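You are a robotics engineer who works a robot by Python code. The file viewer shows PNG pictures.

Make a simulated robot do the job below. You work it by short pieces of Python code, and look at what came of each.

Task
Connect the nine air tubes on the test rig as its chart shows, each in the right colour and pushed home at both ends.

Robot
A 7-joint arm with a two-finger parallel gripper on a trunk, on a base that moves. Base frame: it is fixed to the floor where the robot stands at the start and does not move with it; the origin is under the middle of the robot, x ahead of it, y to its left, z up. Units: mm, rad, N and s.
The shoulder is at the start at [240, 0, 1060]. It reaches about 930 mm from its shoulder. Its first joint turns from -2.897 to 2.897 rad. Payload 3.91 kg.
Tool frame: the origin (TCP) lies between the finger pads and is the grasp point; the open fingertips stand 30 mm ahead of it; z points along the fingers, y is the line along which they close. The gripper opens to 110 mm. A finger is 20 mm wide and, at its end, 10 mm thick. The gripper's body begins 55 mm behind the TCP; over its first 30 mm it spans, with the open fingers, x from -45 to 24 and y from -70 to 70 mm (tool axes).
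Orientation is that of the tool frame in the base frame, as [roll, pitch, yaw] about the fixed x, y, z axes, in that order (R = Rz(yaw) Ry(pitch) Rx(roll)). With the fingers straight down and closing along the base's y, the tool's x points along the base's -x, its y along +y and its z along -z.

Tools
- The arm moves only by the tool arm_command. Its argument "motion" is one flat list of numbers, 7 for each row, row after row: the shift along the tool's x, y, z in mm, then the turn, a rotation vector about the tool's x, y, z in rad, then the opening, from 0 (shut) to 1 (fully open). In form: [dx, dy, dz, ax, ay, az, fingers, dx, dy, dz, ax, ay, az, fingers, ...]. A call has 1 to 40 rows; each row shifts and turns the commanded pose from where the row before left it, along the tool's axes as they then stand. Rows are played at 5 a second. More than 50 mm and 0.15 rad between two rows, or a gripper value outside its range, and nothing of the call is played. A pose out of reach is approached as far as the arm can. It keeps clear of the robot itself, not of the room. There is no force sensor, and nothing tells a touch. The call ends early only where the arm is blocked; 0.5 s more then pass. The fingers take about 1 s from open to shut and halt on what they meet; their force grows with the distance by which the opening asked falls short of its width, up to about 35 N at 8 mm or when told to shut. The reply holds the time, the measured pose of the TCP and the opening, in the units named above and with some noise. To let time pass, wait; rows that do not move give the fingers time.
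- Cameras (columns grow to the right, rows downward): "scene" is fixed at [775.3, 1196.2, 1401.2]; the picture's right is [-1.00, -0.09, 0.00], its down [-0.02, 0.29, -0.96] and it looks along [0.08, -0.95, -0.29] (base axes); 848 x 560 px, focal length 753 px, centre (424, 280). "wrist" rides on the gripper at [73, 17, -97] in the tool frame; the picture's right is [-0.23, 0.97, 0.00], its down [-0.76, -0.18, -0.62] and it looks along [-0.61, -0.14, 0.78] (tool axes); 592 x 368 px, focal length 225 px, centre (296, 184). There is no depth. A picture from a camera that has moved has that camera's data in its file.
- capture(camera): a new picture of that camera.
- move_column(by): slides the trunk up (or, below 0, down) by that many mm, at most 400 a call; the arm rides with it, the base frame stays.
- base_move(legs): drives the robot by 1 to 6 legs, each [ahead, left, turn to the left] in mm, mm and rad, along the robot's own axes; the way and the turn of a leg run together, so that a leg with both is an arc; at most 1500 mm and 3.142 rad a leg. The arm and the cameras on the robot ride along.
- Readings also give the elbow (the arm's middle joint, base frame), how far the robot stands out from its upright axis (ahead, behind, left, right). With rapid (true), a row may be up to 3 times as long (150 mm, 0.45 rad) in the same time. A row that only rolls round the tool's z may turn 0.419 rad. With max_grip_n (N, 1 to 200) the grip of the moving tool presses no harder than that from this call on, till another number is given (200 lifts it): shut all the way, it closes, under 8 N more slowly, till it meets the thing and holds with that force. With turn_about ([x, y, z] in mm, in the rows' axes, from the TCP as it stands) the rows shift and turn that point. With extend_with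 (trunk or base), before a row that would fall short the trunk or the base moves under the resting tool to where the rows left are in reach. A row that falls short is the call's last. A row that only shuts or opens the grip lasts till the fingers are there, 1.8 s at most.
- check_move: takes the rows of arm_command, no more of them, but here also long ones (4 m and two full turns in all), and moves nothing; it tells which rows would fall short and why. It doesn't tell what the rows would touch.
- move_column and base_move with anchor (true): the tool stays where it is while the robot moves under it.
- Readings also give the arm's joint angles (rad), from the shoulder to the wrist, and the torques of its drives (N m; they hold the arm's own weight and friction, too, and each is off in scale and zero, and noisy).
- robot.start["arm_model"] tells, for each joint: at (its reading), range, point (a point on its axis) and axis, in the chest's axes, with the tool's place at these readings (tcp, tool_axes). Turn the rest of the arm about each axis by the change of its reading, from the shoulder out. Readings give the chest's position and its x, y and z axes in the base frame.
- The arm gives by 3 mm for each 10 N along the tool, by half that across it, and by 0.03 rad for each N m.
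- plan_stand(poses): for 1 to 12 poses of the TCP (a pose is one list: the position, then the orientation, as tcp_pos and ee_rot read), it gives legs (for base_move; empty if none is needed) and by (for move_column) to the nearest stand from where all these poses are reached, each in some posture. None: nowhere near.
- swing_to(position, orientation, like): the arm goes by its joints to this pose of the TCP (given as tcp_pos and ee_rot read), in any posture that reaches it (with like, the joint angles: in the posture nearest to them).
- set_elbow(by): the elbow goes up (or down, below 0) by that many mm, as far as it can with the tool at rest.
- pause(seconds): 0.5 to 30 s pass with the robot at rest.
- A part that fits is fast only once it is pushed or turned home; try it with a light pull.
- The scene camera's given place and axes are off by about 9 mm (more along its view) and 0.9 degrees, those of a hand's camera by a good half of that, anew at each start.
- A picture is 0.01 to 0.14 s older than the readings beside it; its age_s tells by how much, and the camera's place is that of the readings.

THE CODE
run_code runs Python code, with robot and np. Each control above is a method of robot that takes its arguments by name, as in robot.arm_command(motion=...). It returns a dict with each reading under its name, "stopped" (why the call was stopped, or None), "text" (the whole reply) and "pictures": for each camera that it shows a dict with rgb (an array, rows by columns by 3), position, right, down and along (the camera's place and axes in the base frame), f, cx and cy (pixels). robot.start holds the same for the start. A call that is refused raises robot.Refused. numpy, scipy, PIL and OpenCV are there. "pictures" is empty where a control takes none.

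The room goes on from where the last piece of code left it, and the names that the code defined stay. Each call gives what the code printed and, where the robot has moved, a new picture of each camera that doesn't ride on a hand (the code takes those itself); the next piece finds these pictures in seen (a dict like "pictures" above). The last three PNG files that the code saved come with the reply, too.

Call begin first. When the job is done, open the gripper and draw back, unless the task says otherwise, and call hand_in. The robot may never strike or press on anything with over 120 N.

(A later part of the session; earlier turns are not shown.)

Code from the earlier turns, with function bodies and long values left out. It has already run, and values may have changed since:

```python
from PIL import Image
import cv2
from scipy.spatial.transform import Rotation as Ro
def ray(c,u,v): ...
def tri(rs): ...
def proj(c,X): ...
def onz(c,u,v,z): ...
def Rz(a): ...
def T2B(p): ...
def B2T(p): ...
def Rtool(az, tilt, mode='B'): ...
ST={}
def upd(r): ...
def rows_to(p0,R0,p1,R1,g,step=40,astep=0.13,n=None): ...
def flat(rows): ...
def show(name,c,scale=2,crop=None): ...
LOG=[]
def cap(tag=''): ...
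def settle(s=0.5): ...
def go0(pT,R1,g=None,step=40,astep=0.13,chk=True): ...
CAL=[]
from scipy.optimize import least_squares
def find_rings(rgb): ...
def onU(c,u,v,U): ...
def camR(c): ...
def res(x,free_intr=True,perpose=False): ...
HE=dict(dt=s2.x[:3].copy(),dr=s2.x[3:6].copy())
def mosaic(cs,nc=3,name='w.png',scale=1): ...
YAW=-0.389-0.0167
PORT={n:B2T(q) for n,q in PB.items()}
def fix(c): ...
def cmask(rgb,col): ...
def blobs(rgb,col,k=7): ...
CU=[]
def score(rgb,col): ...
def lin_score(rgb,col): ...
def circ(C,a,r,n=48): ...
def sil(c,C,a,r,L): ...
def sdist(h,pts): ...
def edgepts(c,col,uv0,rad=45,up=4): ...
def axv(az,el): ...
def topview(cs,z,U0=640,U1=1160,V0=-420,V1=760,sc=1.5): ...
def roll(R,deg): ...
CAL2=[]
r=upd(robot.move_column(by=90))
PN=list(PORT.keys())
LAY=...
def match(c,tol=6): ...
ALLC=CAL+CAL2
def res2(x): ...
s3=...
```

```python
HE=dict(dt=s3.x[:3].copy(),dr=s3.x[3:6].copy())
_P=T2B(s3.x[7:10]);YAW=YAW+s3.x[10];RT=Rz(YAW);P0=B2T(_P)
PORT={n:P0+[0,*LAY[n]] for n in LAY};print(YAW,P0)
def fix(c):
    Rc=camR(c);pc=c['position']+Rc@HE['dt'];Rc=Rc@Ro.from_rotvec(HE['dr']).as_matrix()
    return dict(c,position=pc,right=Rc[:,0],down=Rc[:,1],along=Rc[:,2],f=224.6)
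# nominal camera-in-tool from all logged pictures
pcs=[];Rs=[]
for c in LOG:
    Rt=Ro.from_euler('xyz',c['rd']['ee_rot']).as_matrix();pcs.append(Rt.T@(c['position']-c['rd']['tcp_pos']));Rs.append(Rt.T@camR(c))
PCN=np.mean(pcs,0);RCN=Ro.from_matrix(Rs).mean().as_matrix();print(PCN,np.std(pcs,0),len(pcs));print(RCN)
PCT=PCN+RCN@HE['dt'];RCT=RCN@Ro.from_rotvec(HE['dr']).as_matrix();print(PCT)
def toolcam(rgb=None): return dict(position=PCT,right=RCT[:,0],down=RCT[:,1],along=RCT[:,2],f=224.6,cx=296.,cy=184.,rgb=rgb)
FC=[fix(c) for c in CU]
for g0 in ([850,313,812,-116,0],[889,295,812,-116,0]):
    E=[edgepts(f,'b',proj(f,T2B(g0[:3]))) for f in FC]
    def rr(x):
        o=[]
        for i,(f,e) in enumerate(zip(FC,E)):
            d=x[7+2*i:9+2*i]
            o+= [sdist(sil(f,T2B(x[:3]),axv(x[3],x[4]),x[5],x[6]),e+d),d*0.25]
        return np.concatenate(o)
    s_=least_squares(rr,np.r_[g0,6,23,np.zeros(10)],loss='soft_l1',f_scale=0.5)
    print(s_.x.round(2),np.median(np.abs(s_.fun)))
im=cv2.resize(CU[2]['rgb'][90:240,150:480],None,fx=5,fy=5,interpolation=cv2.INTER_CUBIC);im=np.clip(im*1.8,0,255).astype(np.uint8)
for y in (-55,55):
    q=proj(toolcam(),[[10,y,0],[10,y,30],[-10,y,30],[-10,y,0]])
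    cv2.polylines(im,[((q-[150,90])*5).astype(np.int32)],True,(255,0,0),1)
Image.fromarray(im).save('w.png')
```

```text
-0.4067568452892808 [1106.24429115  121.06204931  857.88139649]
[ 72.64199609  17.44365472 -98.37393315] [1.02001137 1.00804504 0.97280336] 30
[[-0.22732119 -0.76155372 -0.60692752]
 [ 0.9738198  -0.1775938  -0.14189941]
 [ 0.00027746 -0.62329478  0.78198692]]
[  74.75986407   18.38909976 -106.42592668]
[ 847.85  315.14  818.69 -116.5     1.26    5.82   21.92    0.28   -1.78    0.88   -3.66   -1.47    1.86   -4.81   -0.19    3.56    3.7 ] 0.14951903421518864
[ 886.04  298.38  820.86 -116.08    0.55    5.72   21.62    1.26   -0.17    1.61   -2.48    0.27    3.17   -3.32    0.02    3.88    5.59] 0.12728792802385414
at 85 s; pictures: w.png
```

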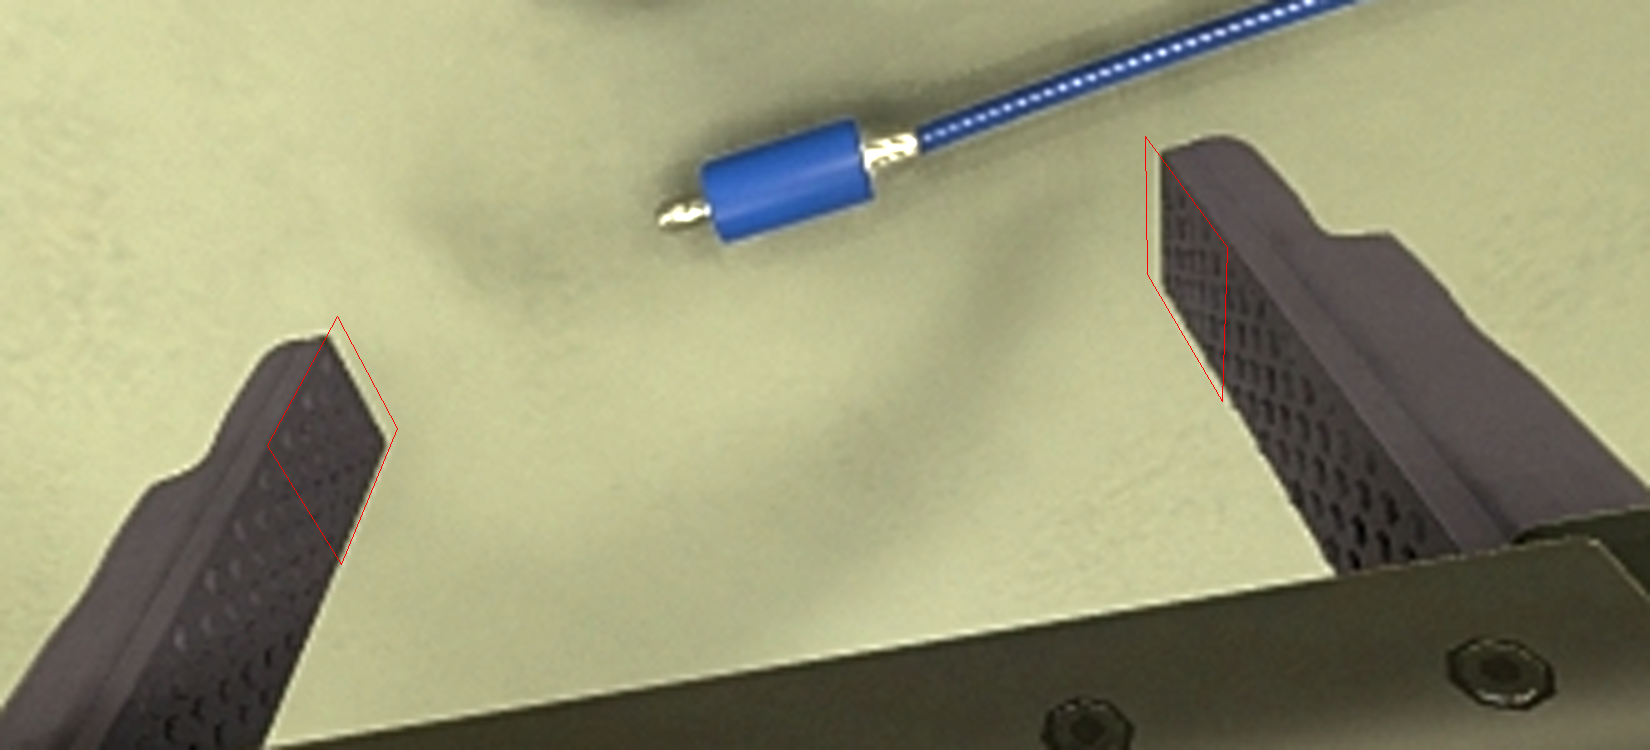

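```python
for g0 in ([850,313,812,-116,0],[889,295,812,-116,0]):
    E=[edgepts(f,'b',proj(f,T2B(g0[:3]))) for f in FC]
    def rr(x):
        o=[]
        for i,(f,e) in enumerate(zip(FC,E)):
            d=x[8+2*i:10+2*i]
            o+= [sdist(sil(f,T2B(x[:3]),axv(x[3],x[4]),x[5],x[6]),e+d)-x[7],d*2]
        return np.concatenate(o)
    s_=least_squares(rr,np.r_[g0,6,23,0,np.zeros(10)],loss='soft_l1',f_scale=1.0)
    print(s_.x.round(2),np.median(np.abs(s_.fun)))
    tiles=[]
    for f,e in zip(FC,E):
        x=s_.x;uv=proj(f,T2B(x[:3]));x0,y0=int(uv[0]-35),int(max(0,uv[1]-35))
        t=cv2.resize(f['rgb'][y0:y0+70,x0:x0+70],None,fx=5,fy=5,interpolation=cv2.INTER_CUBIC);t=np.clip(t*1.6,0,255).astype(np.uint8)
        h=sil(f,T2B(x[:3]),axv(x[3],x[4]),x[5],x[6]);cv2.polylines(t,[((h.points[h.vertices]-[x0,y0])*5).astype(np.int32)],True,(255,0,0),1)
        for q in e: cv2.circle(t,tuple(((q-[x0,y0])*5).astype(int)),1,(0,255,0),-1)
        tiles.append(t)
    Image.fromarray(np.hstack(tiles)).save('f%d.png'%g0[0])
```

```text
[ 850.29  314.26  811.77 -116.24    0.62    6.03   22.71    0.08   -0.46   -1.11    0.32   -0.91    0.33    1.25   -0.16   -0.6    -0.32    0.24] 0.17304885514715435
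[ 889.78  296.09  811.96 -115.57   -0.32    5.47   21.75    0.72   -0.32   -0.92    0.28   -0.88    0.49    1.1    -0.     -0.43   -0.39    0.35] 0.17547314811127956
at 85 s; pictures: f850.png, f889.png
```

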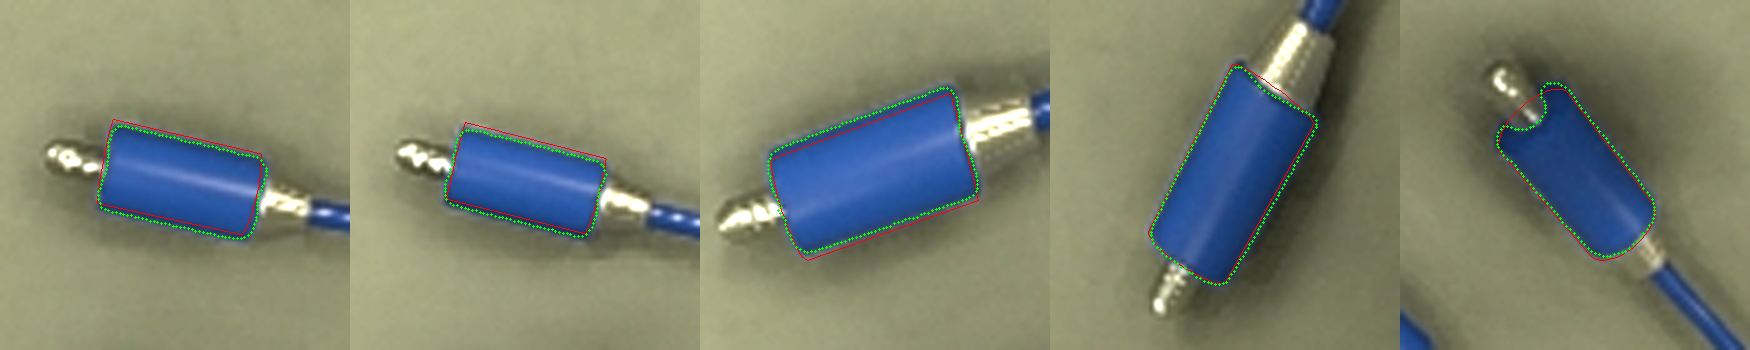

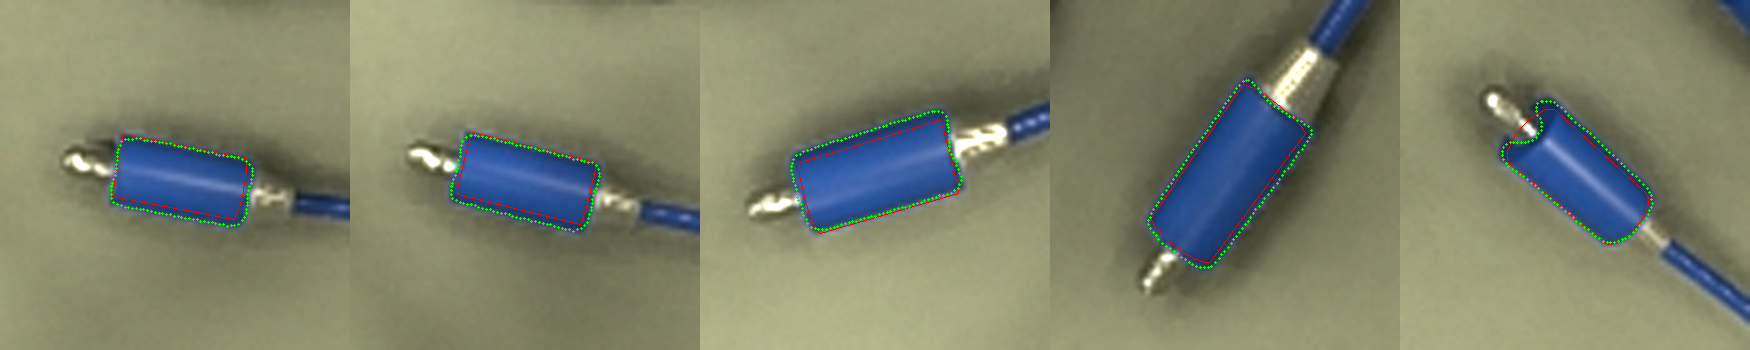

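```python
def cpose(c):
    # tool pose from a picture's camera data (less noisy than tcp_pos)
    R=camR(c)@RCN.T;return c['position']-R@PCN,R
CMD={}
def sync():
    c=cap('sync');p,R=cpose(c);CMD['p']=p;CMD['R']=R
def play(p1,R1,step=40,astep=0.13,n=None,**kw):
    rows=rows_to(CMD['p'],CMD['R'],p1,R1,ST['g'],step,astep,n)
    r=upd(robot.arm_command(motion=flat(rows),**kw))
    if r['stopped']:
        settle();sync();raise RuntimeError('stopped: '+r['stopped'])
    CMD['p']=np.array(p1,float);CMD['R']=R1.copy();return r
def go(pT,R1=None,g=None,step=40,astep=0.13,chunk=4,via=None):
    if g is not None: ST['g']=g
    if R1 is None:R1=CMD['R']
    p0,R0=CMD['p'].copy(),CMD['R'].copy();p1=T2B(pT)
    rows=rows_to(p0,R0,p1,R1,ST['g'],step,astep);n=len(rows)
    if n>1:
        c=robot.check_move(motion=flat(rows_to(p0,R0,p1,R1,ST['g'],step,astep,min(n,40))))
        if 'every row is in reach' not in c['text']: raise RuntimeError('not reachable: '+c['text'])
    rv=Ro.from_matrix(R0.T@R1).as_rotvec();k=0
    while k<n:
        k2=min(n,k+chunk);s=k2/n
        r=play(p0+(p1-p0)*s,R0@Ro.from_rotvec(rv*s).as_matrix(),n=k2-k);k=k2
        if r['elbow'][2]<1060 and k<n:
            print('elbow low',r['elbow']);upd(robot.set_elbow(by=100))
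    return r
def look(tag='',s=0.5):
    settle(s);c=cap(tag);f=fix(c);f['tp'],f['tR']=cpose(c);return f
def err(f): return (B2T(f['tp']-CMD['p'])).round(2),Ro.from_matrix(CMD['R'].T@f['tR']).as_rotvec().round(4)
settle();sync()
go([930,300,1020],Rtool(0,20))
V=[]
for pT,az,t in [([900,520,900],0,-10),([800,560,920],0,-10),([800,560,1000],0,-10)]:
    r=go(pT,Rtool(az,t));f=look();V.append(f);print(err(f),r['joint angles'],r['elbow'])
mosaic([c['rgb'][:260] for c in V],1,scale=2.4)
```

```text
(array([-2.9 , -1.82, -0.69]), array([-0.0013, -0.0022,  0.0014])) [0.084, 1.436, -1.557, 1.443, 1.606, -1.602, 1.384] [831.6, -170.4, 1108.0]
(array([-1.7 , -2.82,  0.5 ]), array([ 0.0001, -0.0015,  0.0012])) [0.014, 1.454, -1.546, 1.66, 1.627, -1.59, 1.669] [840.1, -147.0, 1113.2]
(array([-0.66, -0.23, -0.19]), array([-0.0019, -0.0024,  0.0008])) [0.0, 1.552, -1.431, 1.646, 1.735, -1.693, 1.688] [844.7, -144.8, 1153.1]
at 93 s; pictures: scene, w.png
```

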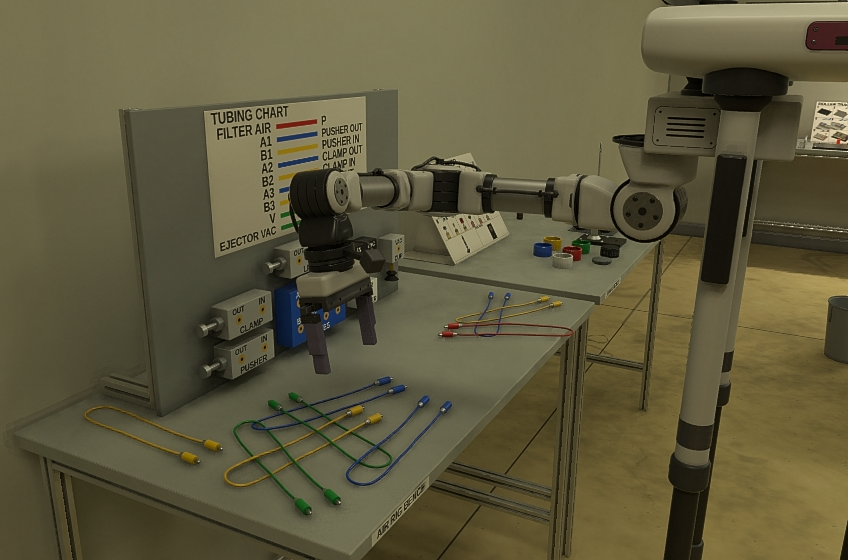

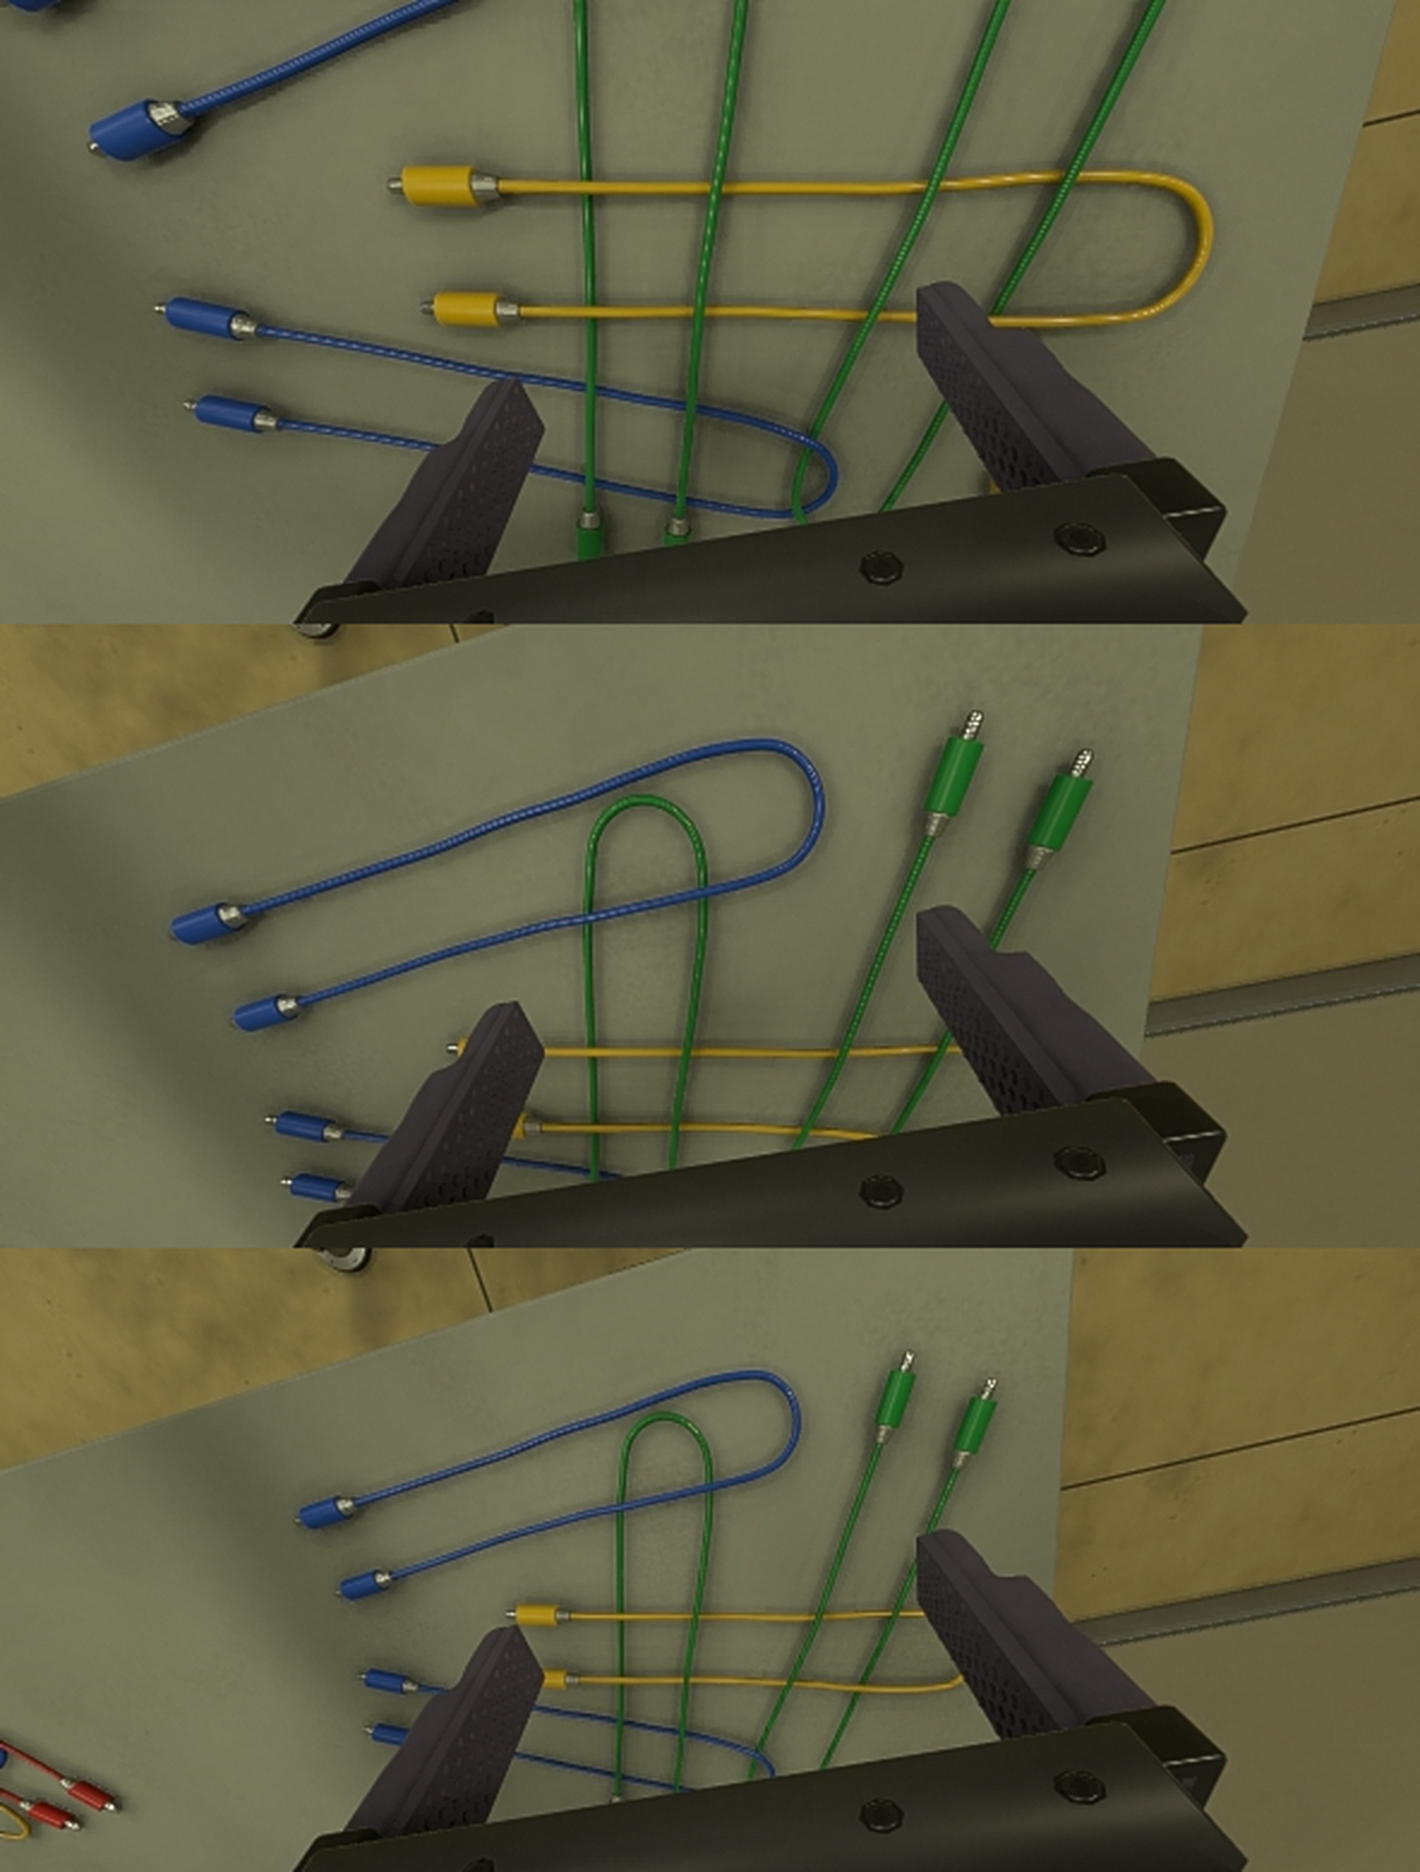

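```python
tc=toolcam()
for nm,(u,v),y in [('L+',(328,337),-54.9),('L-',(385,441),-54.9),('R+',(1162,152),54.9),('R-',(1163,287),54.9)]:
    o,d=ray(tc,150+u/5,90+v/5);print(nm,(o+d*(y-o[1])/d[1]).round(1))
ZP=812.0;PR=6.0;PL=23.0;TILT=30
def fit_table(f,col,g0,z=None,free_el=False):
    # g0: U,V,az
    z=ZP if z is None else z
    x=np.array(list(g0)+[0.],float)
    for it in range(2):
        e=edgepts(f,col,proj(f,T2B([x[0],x[1],z])),rad=55)
        if it==0:
            # coarse: shift onto the blob
            m=cmask(f['rgb'],col).astype(np.uint8);dt=cv2.distanceTransform(m,cv2.DIST_L2,5);uv=proj(f,T2B([x[0],x[1],z]))
            yy,xx=np.mgrid[:m.shape[0],:m.shape[1]];w=dt-0.12*np.hypot(xx-uv[0],yy-uv[1]);iy,ix=np.unravel_index(w.argmax(),w.shape)
            x[:2]=B2T(onz(f,ix+.5,iy+.5,z))[:2];e=edgepts(f,col,(ix,iy),rad=55)
        def rr(x):
            el=x[3] if free_el else 0
            return np.r_[sdist(sil(f,T2B([x[0],x[1],z]),axv(x[2],el),PR,PL),e)-0.1,x[3]*0.1]
        for fs in (2.,0.7,0.35):
            s=least_squares(rr,x,loss='cauchy',f_scale=fs,diff_step=None);x=s.x
    return x,e,(np.abs(s.fun)<0.6).mean()
def draw_plug(f,C,a,e=None,half=50,sc=8,extra=None,gain=1.7,ctr=None):
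    uv=proj(f,C) if ctr is None else ctr;x0,y0=int(np.clip(uv[0]-half,0,f['rgb'].shape[1]-2*half)),int(np.clip(uv[1]-half,0,f['rgb'].shape[0]-2*half))
    t=cv2.resize(f['rgb'][y0:y0+2*half,x0:x0+2*half],None,fx=sc,fy=sc,interpolation=cv2.INTER_CUBIC);t=np.clip(t*gain,0,255).astype(np.uint8)
    P_=lambda q:((np.array(q)-[x0,y0])*sc).astype(np.int32)
    if a is not None:
        h=sil(f,C,a,PR,PL);cv2.polylines(t,[P_(h.points[h.vertices])],True,(255,255,255),1)
        cv2.circle(t,tuple(map(int,P_(proj(f,C+a*(PL/2+9))))),3,(255,0,255),-1);cv2.circle(t,tuple(map(int,P_(proj(f,C-a*(PL/2+8))))),3,(0,255,255),-1)
    if e is not None:
        for q in e: cv2.circle(t,tuple(map(int,P_(q))),1,(0,255,0),-1)
    for X in (extra or []): cv2.drawMarker(t,tuple(map(int,P_(proj(f,X)))),(0,255,255),cv2.MARKER_CROSS,14,1)
    return t
go([900,100,980],Rtool(20,15),g=0.26)
r=go([885,22,890],Rtool(30,TILT));f=look();print(err(f),r['joint angles'],r['elbow'],r['opening'])
x,e,q=fit_table(f,'r',[890,26,30]);print(x,q)
show('w.png',f);Image.fromarray(draw_plug(f,T2B([x[0],x[1],ZP]),axv(x[2],0),e)).save('z.png')
```

```text
L+ [  9.8 -54.9  24.7]
L- [ -8.4 -54.9  24.8]
R+ [11.1 54.9 22.5]
R- [-7.6 54.9 22.6]
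(array([-1.8 , -1.4 ,  1.29]), array([-0.0002,  0.0057,  0.0003])) [1.709, 1.234, -1.648, 2.222, 1.257, -1.192, 0.0] [358.0, -352.4, 1026.7] 28.2
[889.73541705  25.4534658   30.20408564   0.        ] 0.8090909090909091
at 99 s; pictures: scene, w.png, z.png
```

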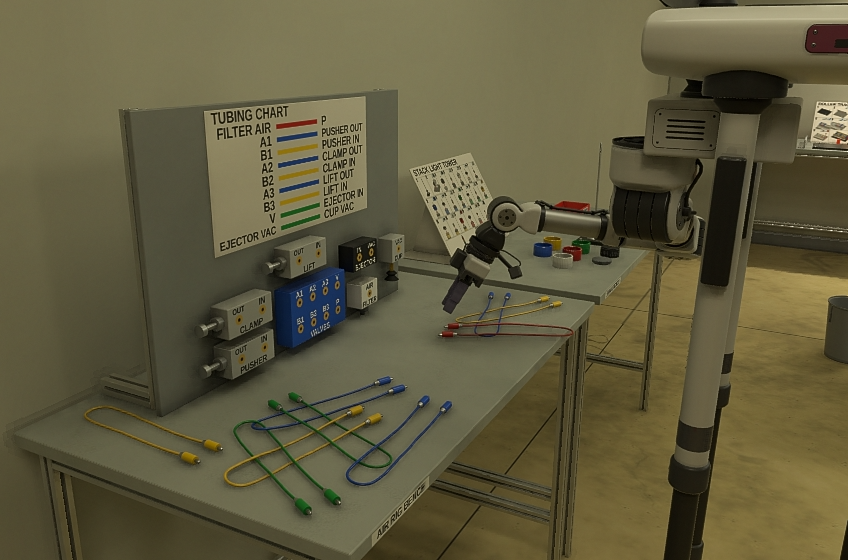

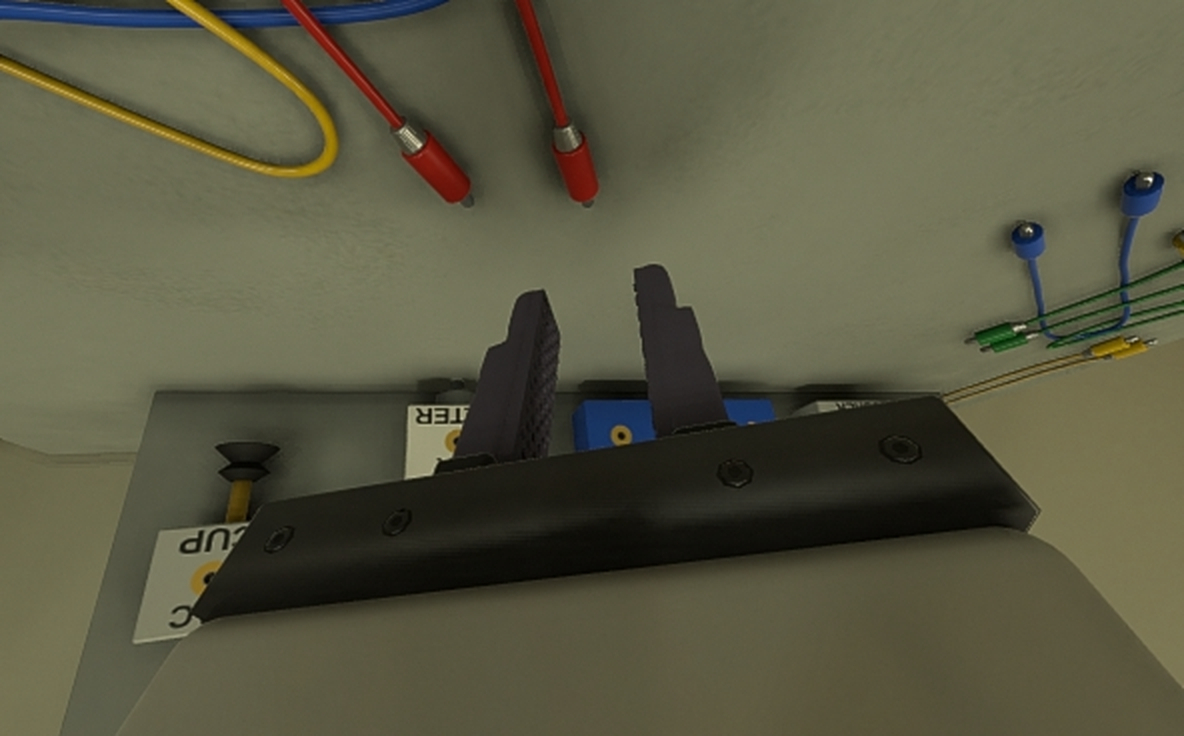

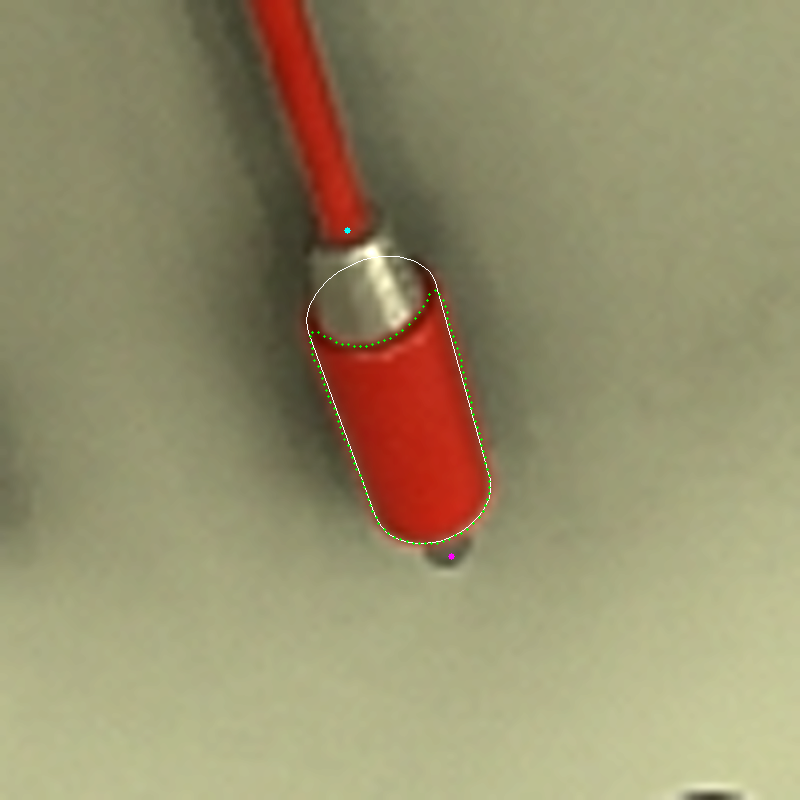

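```python
def aT(az): return np.array([np.cos(np.radians(az)),np.sin(np.radians(az)),0])
def servo(pT,R1,tol=0.6,n=3,gain=1.0):
    # move so that the camera-derived tool pose equals the target
    for i in range(n):
        f=look();e=T2B(pT)-f['tp'];er=Ro.from_matrix(f['tR'].T@R1).as_rotvec()
        if np.linalg.norm(e)<tol and np.linalg.norm(er)<0.006: break
        play(CMD['p']+gain*e,CMD['R']@Ro.from_rotvec(er*0.7).as_matrix())
    return f
C=np.array([x[0],x[1],ZP]);az=x[2];Rg=Rtool(az,TILT)
tg=C-9.4*aT(az)
go([tg[0],tg[1],850],Rg,step=15);f=look();print(err(f))
x,e,q=fit_table(f,'r',[x[0],x[1],x[2]]);print(x,q)
TT=[]
for z in [842,840,838,837,836,835,834,833,832,831,830]:
    r=go([tg[0],tg[1],z]);f=look();x_,e,q=fit_table(f,'r',x[:3]);TT.append(f)
    uv=proj(f,T2B([x_[0],x_[1],ZP]))
    print(z,err(f),ST['p'][2],ST['r']['joint torques'][:4],uv.round(2),x_.round(2))
    if len(TT)>2 and f['tp'][2]-z-(TT[0]['tp'][2]-842)>2.0: break
show('w.png',f);Image.fromarray(draw_plug(f,T2B([x_[0],x_[1],ZP]),axv(x_[2],0),e)).save('z.png')
```

```text
(array([-2.06, -2.35,  1.64]), array([0.0002, 0.0039, 0.0055]))
[889.77636956  24.68488435  30.71964808   0.        ] 0.7523809523809524
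842 (array([-1.78, -2.66, -0.88]), array([0.002 , 0.0052, 0.0057])) 842.7 [-0.25, 11.29, 8.94, 4.2] [295.55 139.87] [886.37  22.59  30.07   0.  ]
840 (array([-1.06, -3.06,  0.92]), array([0.0022, 0.0052, 0.0062])) 840.4 [-0.06, 11.74, 8.83, 4.03] [296.08 142.55] [889.82  23.4   30.26   0.  ]
838 (array([-2.25, -1.36,  0.17]), array([0.0024, 0.0056, 0.0067])) 837.2 [0.15, 11.33, 8.56, 4.04] [296.27 144.85] [887.29  24.47  30.01   0.  ]
837 (array([-2.36, -2.08,  0.4 ]), array([0.    , 0.0051, 0.0061])) 836.6 [0.31, 11.56, 8.61, 4.01] [296.46 146.12] [887.5   23.97  30.67   0.  ]
836 (array([-1.83, -1.79,  0.  ]), array([0.0021, 0.0055, 0.004 ])) 837.0 [-0.46, 11.18, 8.75, 4.24] [296.57 147.24] [887.27  23.85  30.74   0.  ]
835 (array([-2.52, -2.46,  1.61]), array([0.0019, 0.0053, 0.0061])) 836.2 [0.12, 11.21, 8.49, 4.41] [296.82 148.92] [889.48  24.37  31.03   0.  ]
at 108 s; pictures: scene, w.png, z.png
```

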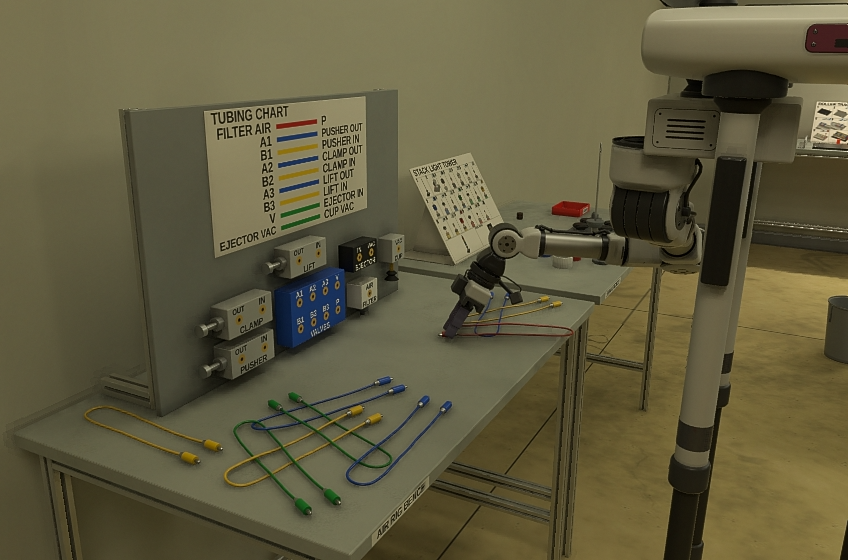

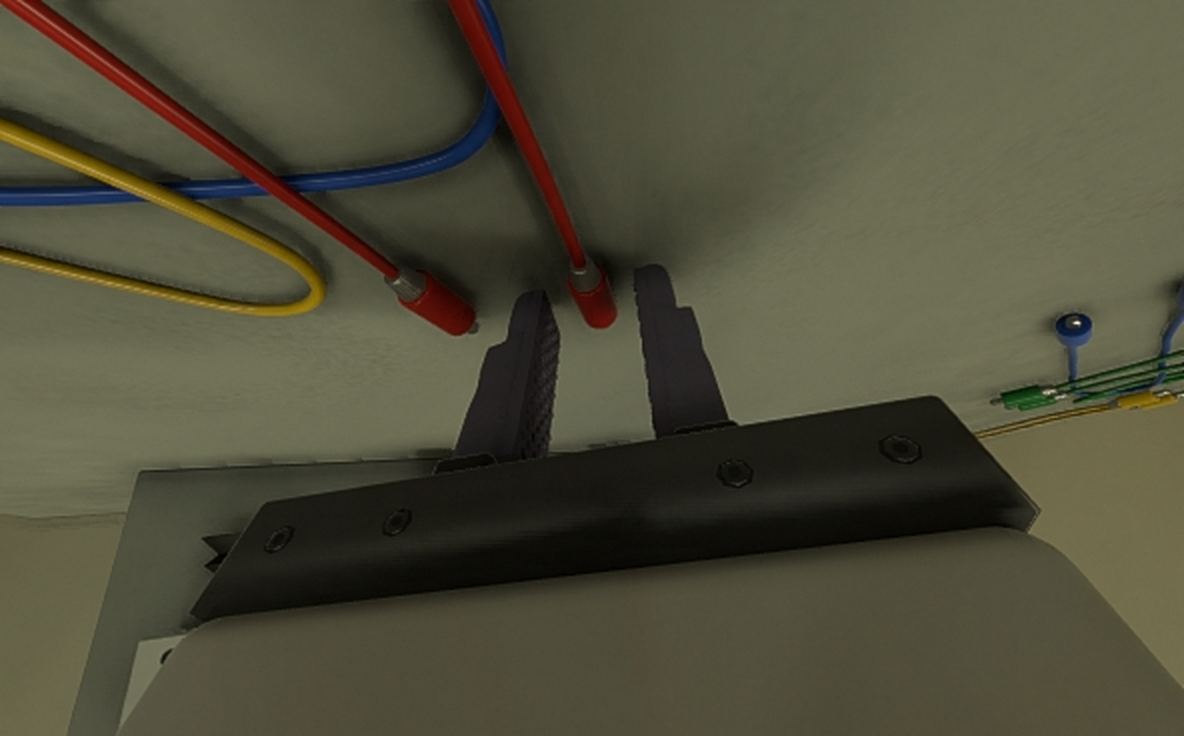

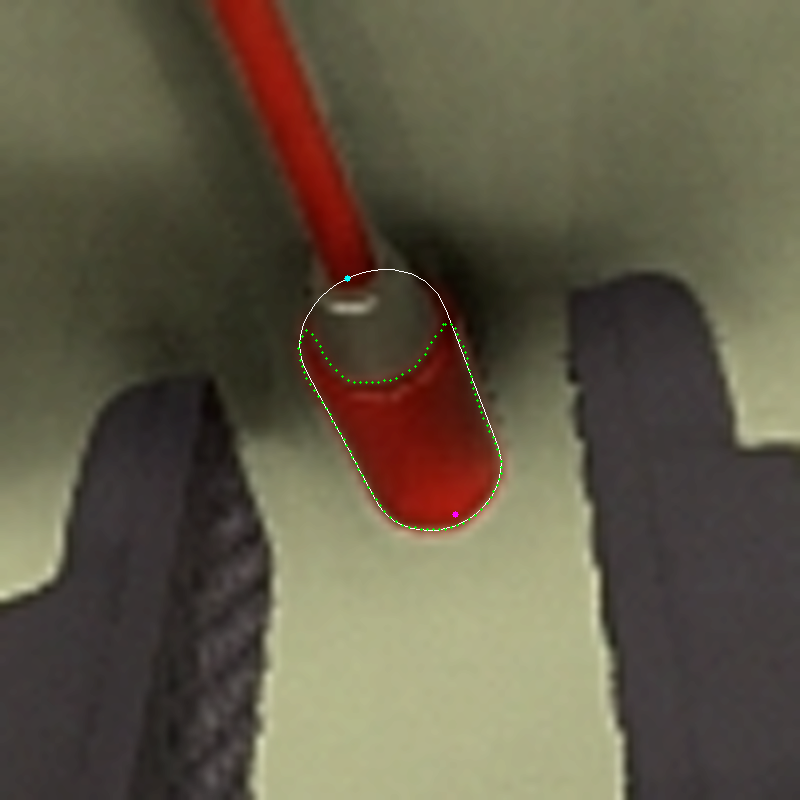

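```python
v0=uv[1]
for z in [834,833,832,831,830,829,828,827]:
    r=go([tg[0],tg[1],z]);f=look();x_,e,q=fit_table(f,'r',x[:3]);TT.append(f)
    uv=proj(f,T2B([x_[0],x_[1],ZP]))
    print(z,err(f),ST['p'][2],ST['r']['joint torques'][:4],uv.round(2),x_.round(2))
    if uv[1]-v0<0.6: break
    v0=uv[1]
show('w.png',f);Image.fromarray(draw_plug(f,T2B([x_[0],x_[1],ZP]),axv(x_[2],0),e)).save('z.png')
```

```text
834 (array([-2.65, -1.75,  0.12]), array([0.0027, 0.0063, 0.0049])) 834.0 [0.01, 10.88, 9.06, 4.07] [296.86 149.9 ] [886.69  23.92  30.69   0.  ]
833 (array([-1.09, -2.58, -0.34]), array([0.0027, 0.0059, 0.006 ])) 831.7 [-0.23, 11.52, 8.52, 4.58] [297.1  151.58] [888.    23.01  30.54   0.  ]
832 (array([-1.37, -2.  , -0.22]), array([0.0017, 0.0064, 0.0068])) 830.9 [0.16, 11.56, 8.72, 3.78] [297.2 152.8] [887.77  23.58  30.76   0.  ]
831 (array([-1.85, -3.24,  1.03]), array([0.0026, 0.0053, 0.0049])) 830.7 [-0.17, 11.17, 7.93, 3.73] [297.36 153.79] [888.94  23.01  30.68   0.  ]
830 (array([-1.76, -2.23,  0.64]), array([-0.    , -0.0002,  0.0009])) 830.7 [0.19, 11.31, 7.18, 2.31] [297.24 153.41] [886.49  23.    30.87   0.  ]
at 113 s; pictures: scene, w.png, z.png
```

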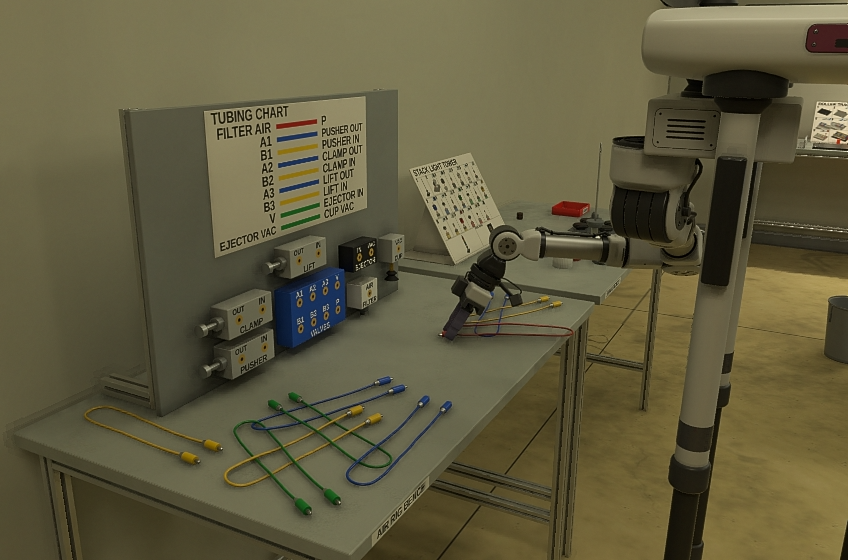

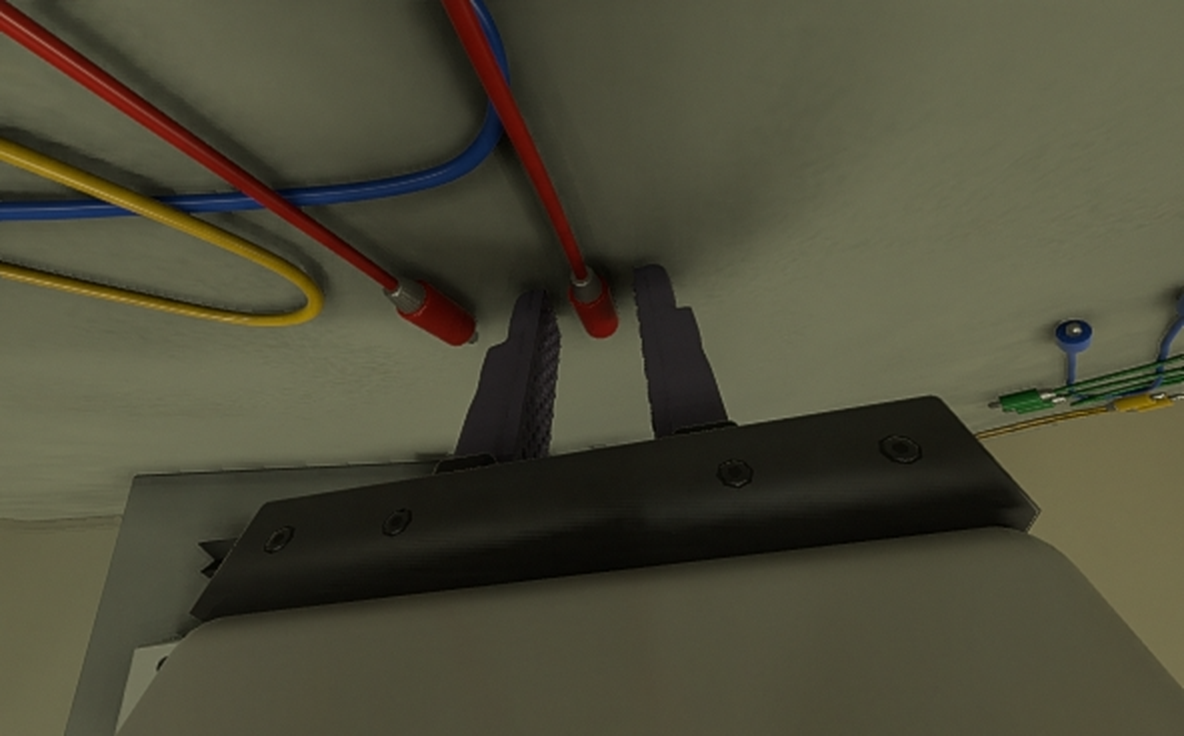

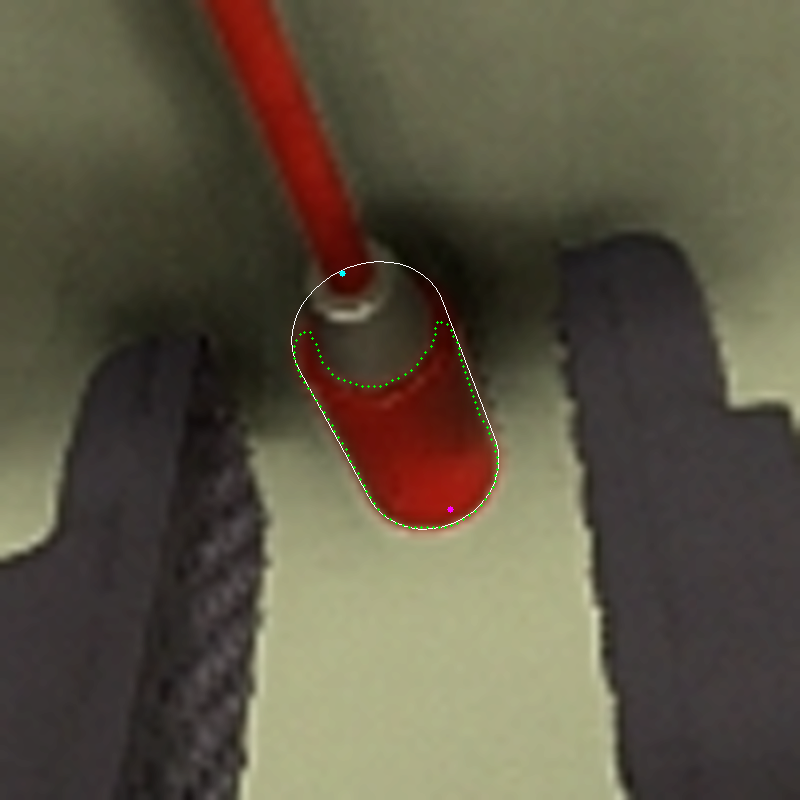

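```python
t_=np.radians(TILT);UP=np.array([-np.sin(t_),0,-np.cos(t_)]);FW=np.array([-np.cos(t_),0,np.sin(t_)]);LF=np.cross(UP,FW);print(LF)
H0=-19.6
def hand_axis(yaw,el):
    y,e=np.radians(yaw),np.radians(el);return np.cos(e)*(np.cos(y)*FW+np.sin(y)*LF)+np.sin(e)*UP
def cdist(c,C,a,r,pts):
    from scipy.spatial import ConvexHull
    return sdist(ConvexHull(proj(c,circ(C,a,r))),pts)
def fit_hand(f,col,x0=(10,0,0,0),h=None,free=(1,1,1,0)):
    # x: forward, left, yaw, elevation of the sleeve, in the hand's level frame
    h=H0 if h is None else h
    tc=toolcam(f['rgb']);x=np.array(x0,float);fr=np.array(free,bool)
    Cf=lambda x:x[0]*FW+x[1]*LF+h*UP
    e=edgepts(tc,col,proj(tc,Cf(x)+4*FW),rad=40)
    def rr(v):
        y=x.copy();y[fr]=v;C=Cf(y);a=hand_axis(y[2],y[3])
        d=sdist(sil(tc,C,a,PR,PL),e)-0.1
        d2=cdist(tc,C-a*PL/2,a,PR,e)
        return np.where(d2<1.5,0.7,d)
    for fs in (2.,0.7,0.35):
        s=least_squares(rr,x[fr],loss='cauchy',f_scale=fs);x[fr]=s.x
    return x,e,(np.abs(s.fun)<0.6).mean(),Cf(x),hand_axis(x[2],x[3])
for f_ in TT[-3:]:
    xh,e,q,Ch,ah=fit_hand(f_,'r');print(xh.round(2),q)
Image.fromarray(draw_plug(toolcam(f['rgb']),Ch,ah,e)).save('z.png')
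```

```text
[0. 1. 0.]
[8.86 0.48 0.8  0.  ] 0.5740740740740741
[10.1   0.37 -0.05  0.  ] 0.5675675675675675
[9.94 0.31 0.7  0.  ] 0.5648148148148148
at 113 s; pictures: z.png
```

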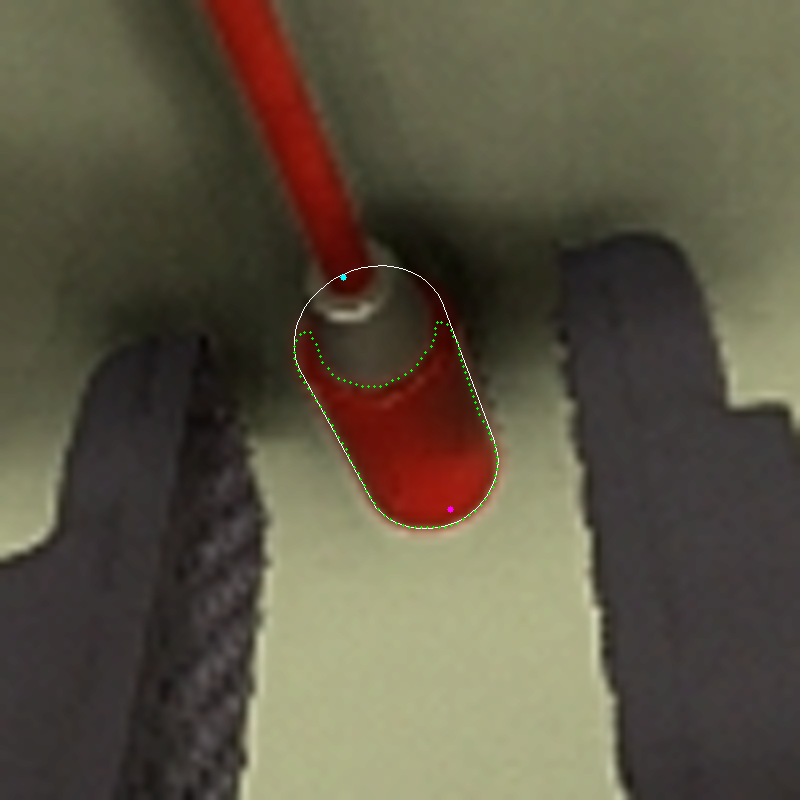

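```python
def grip(g,n=1,**kw):
    ST['g']=g
    r=upd(robot.arm_command(motion=[0,0,0,0,0,0,g]*n,**kw));return r
def here(): return B2T(CMD['p'])
tiles=[]
r=grip(0.14);r=grip(0.0,max_grip_n=10);settle(1);print(ST['r']['opening'])
r=grip(0.0,max_grip_n=200);f=look(s=1);print(ST['r']['opening'])
xh,e,q,Ch,ah=fit_hand(f,'r');print(xh.round(2),q);tiles.append(draw_plug(toolcam(f['rgb']),Ch,ah,e,half=35,ctr=(297,153)))
for dz in (10,40):
    go(here()+[0,0,dz],step=10);f=look()
    xh,e,q,Ch,ah=fit_hand(f,'r');print(xh.round(2),q,ST['r']['opening']);tiles.append(draw_plug(toolcam(f['rgb']),Ch,ah,e,half=35,ctr=(297,153)))
Image.fromarray(np.hstack(tiles)).save('z.png');show('w.png',f)
```

```text
11.9
11.4
[12.05 -2.   -6.93  0.  ] 0.323943661971831
[11.73 -1.93 -7.19  0.  ] 0.2894736842105263 11.6
[10.19  0.87 -0.31  0.  ] 0.2835820895522388 11.6
at 120 s; pictures: scene, z.png, w.png
```

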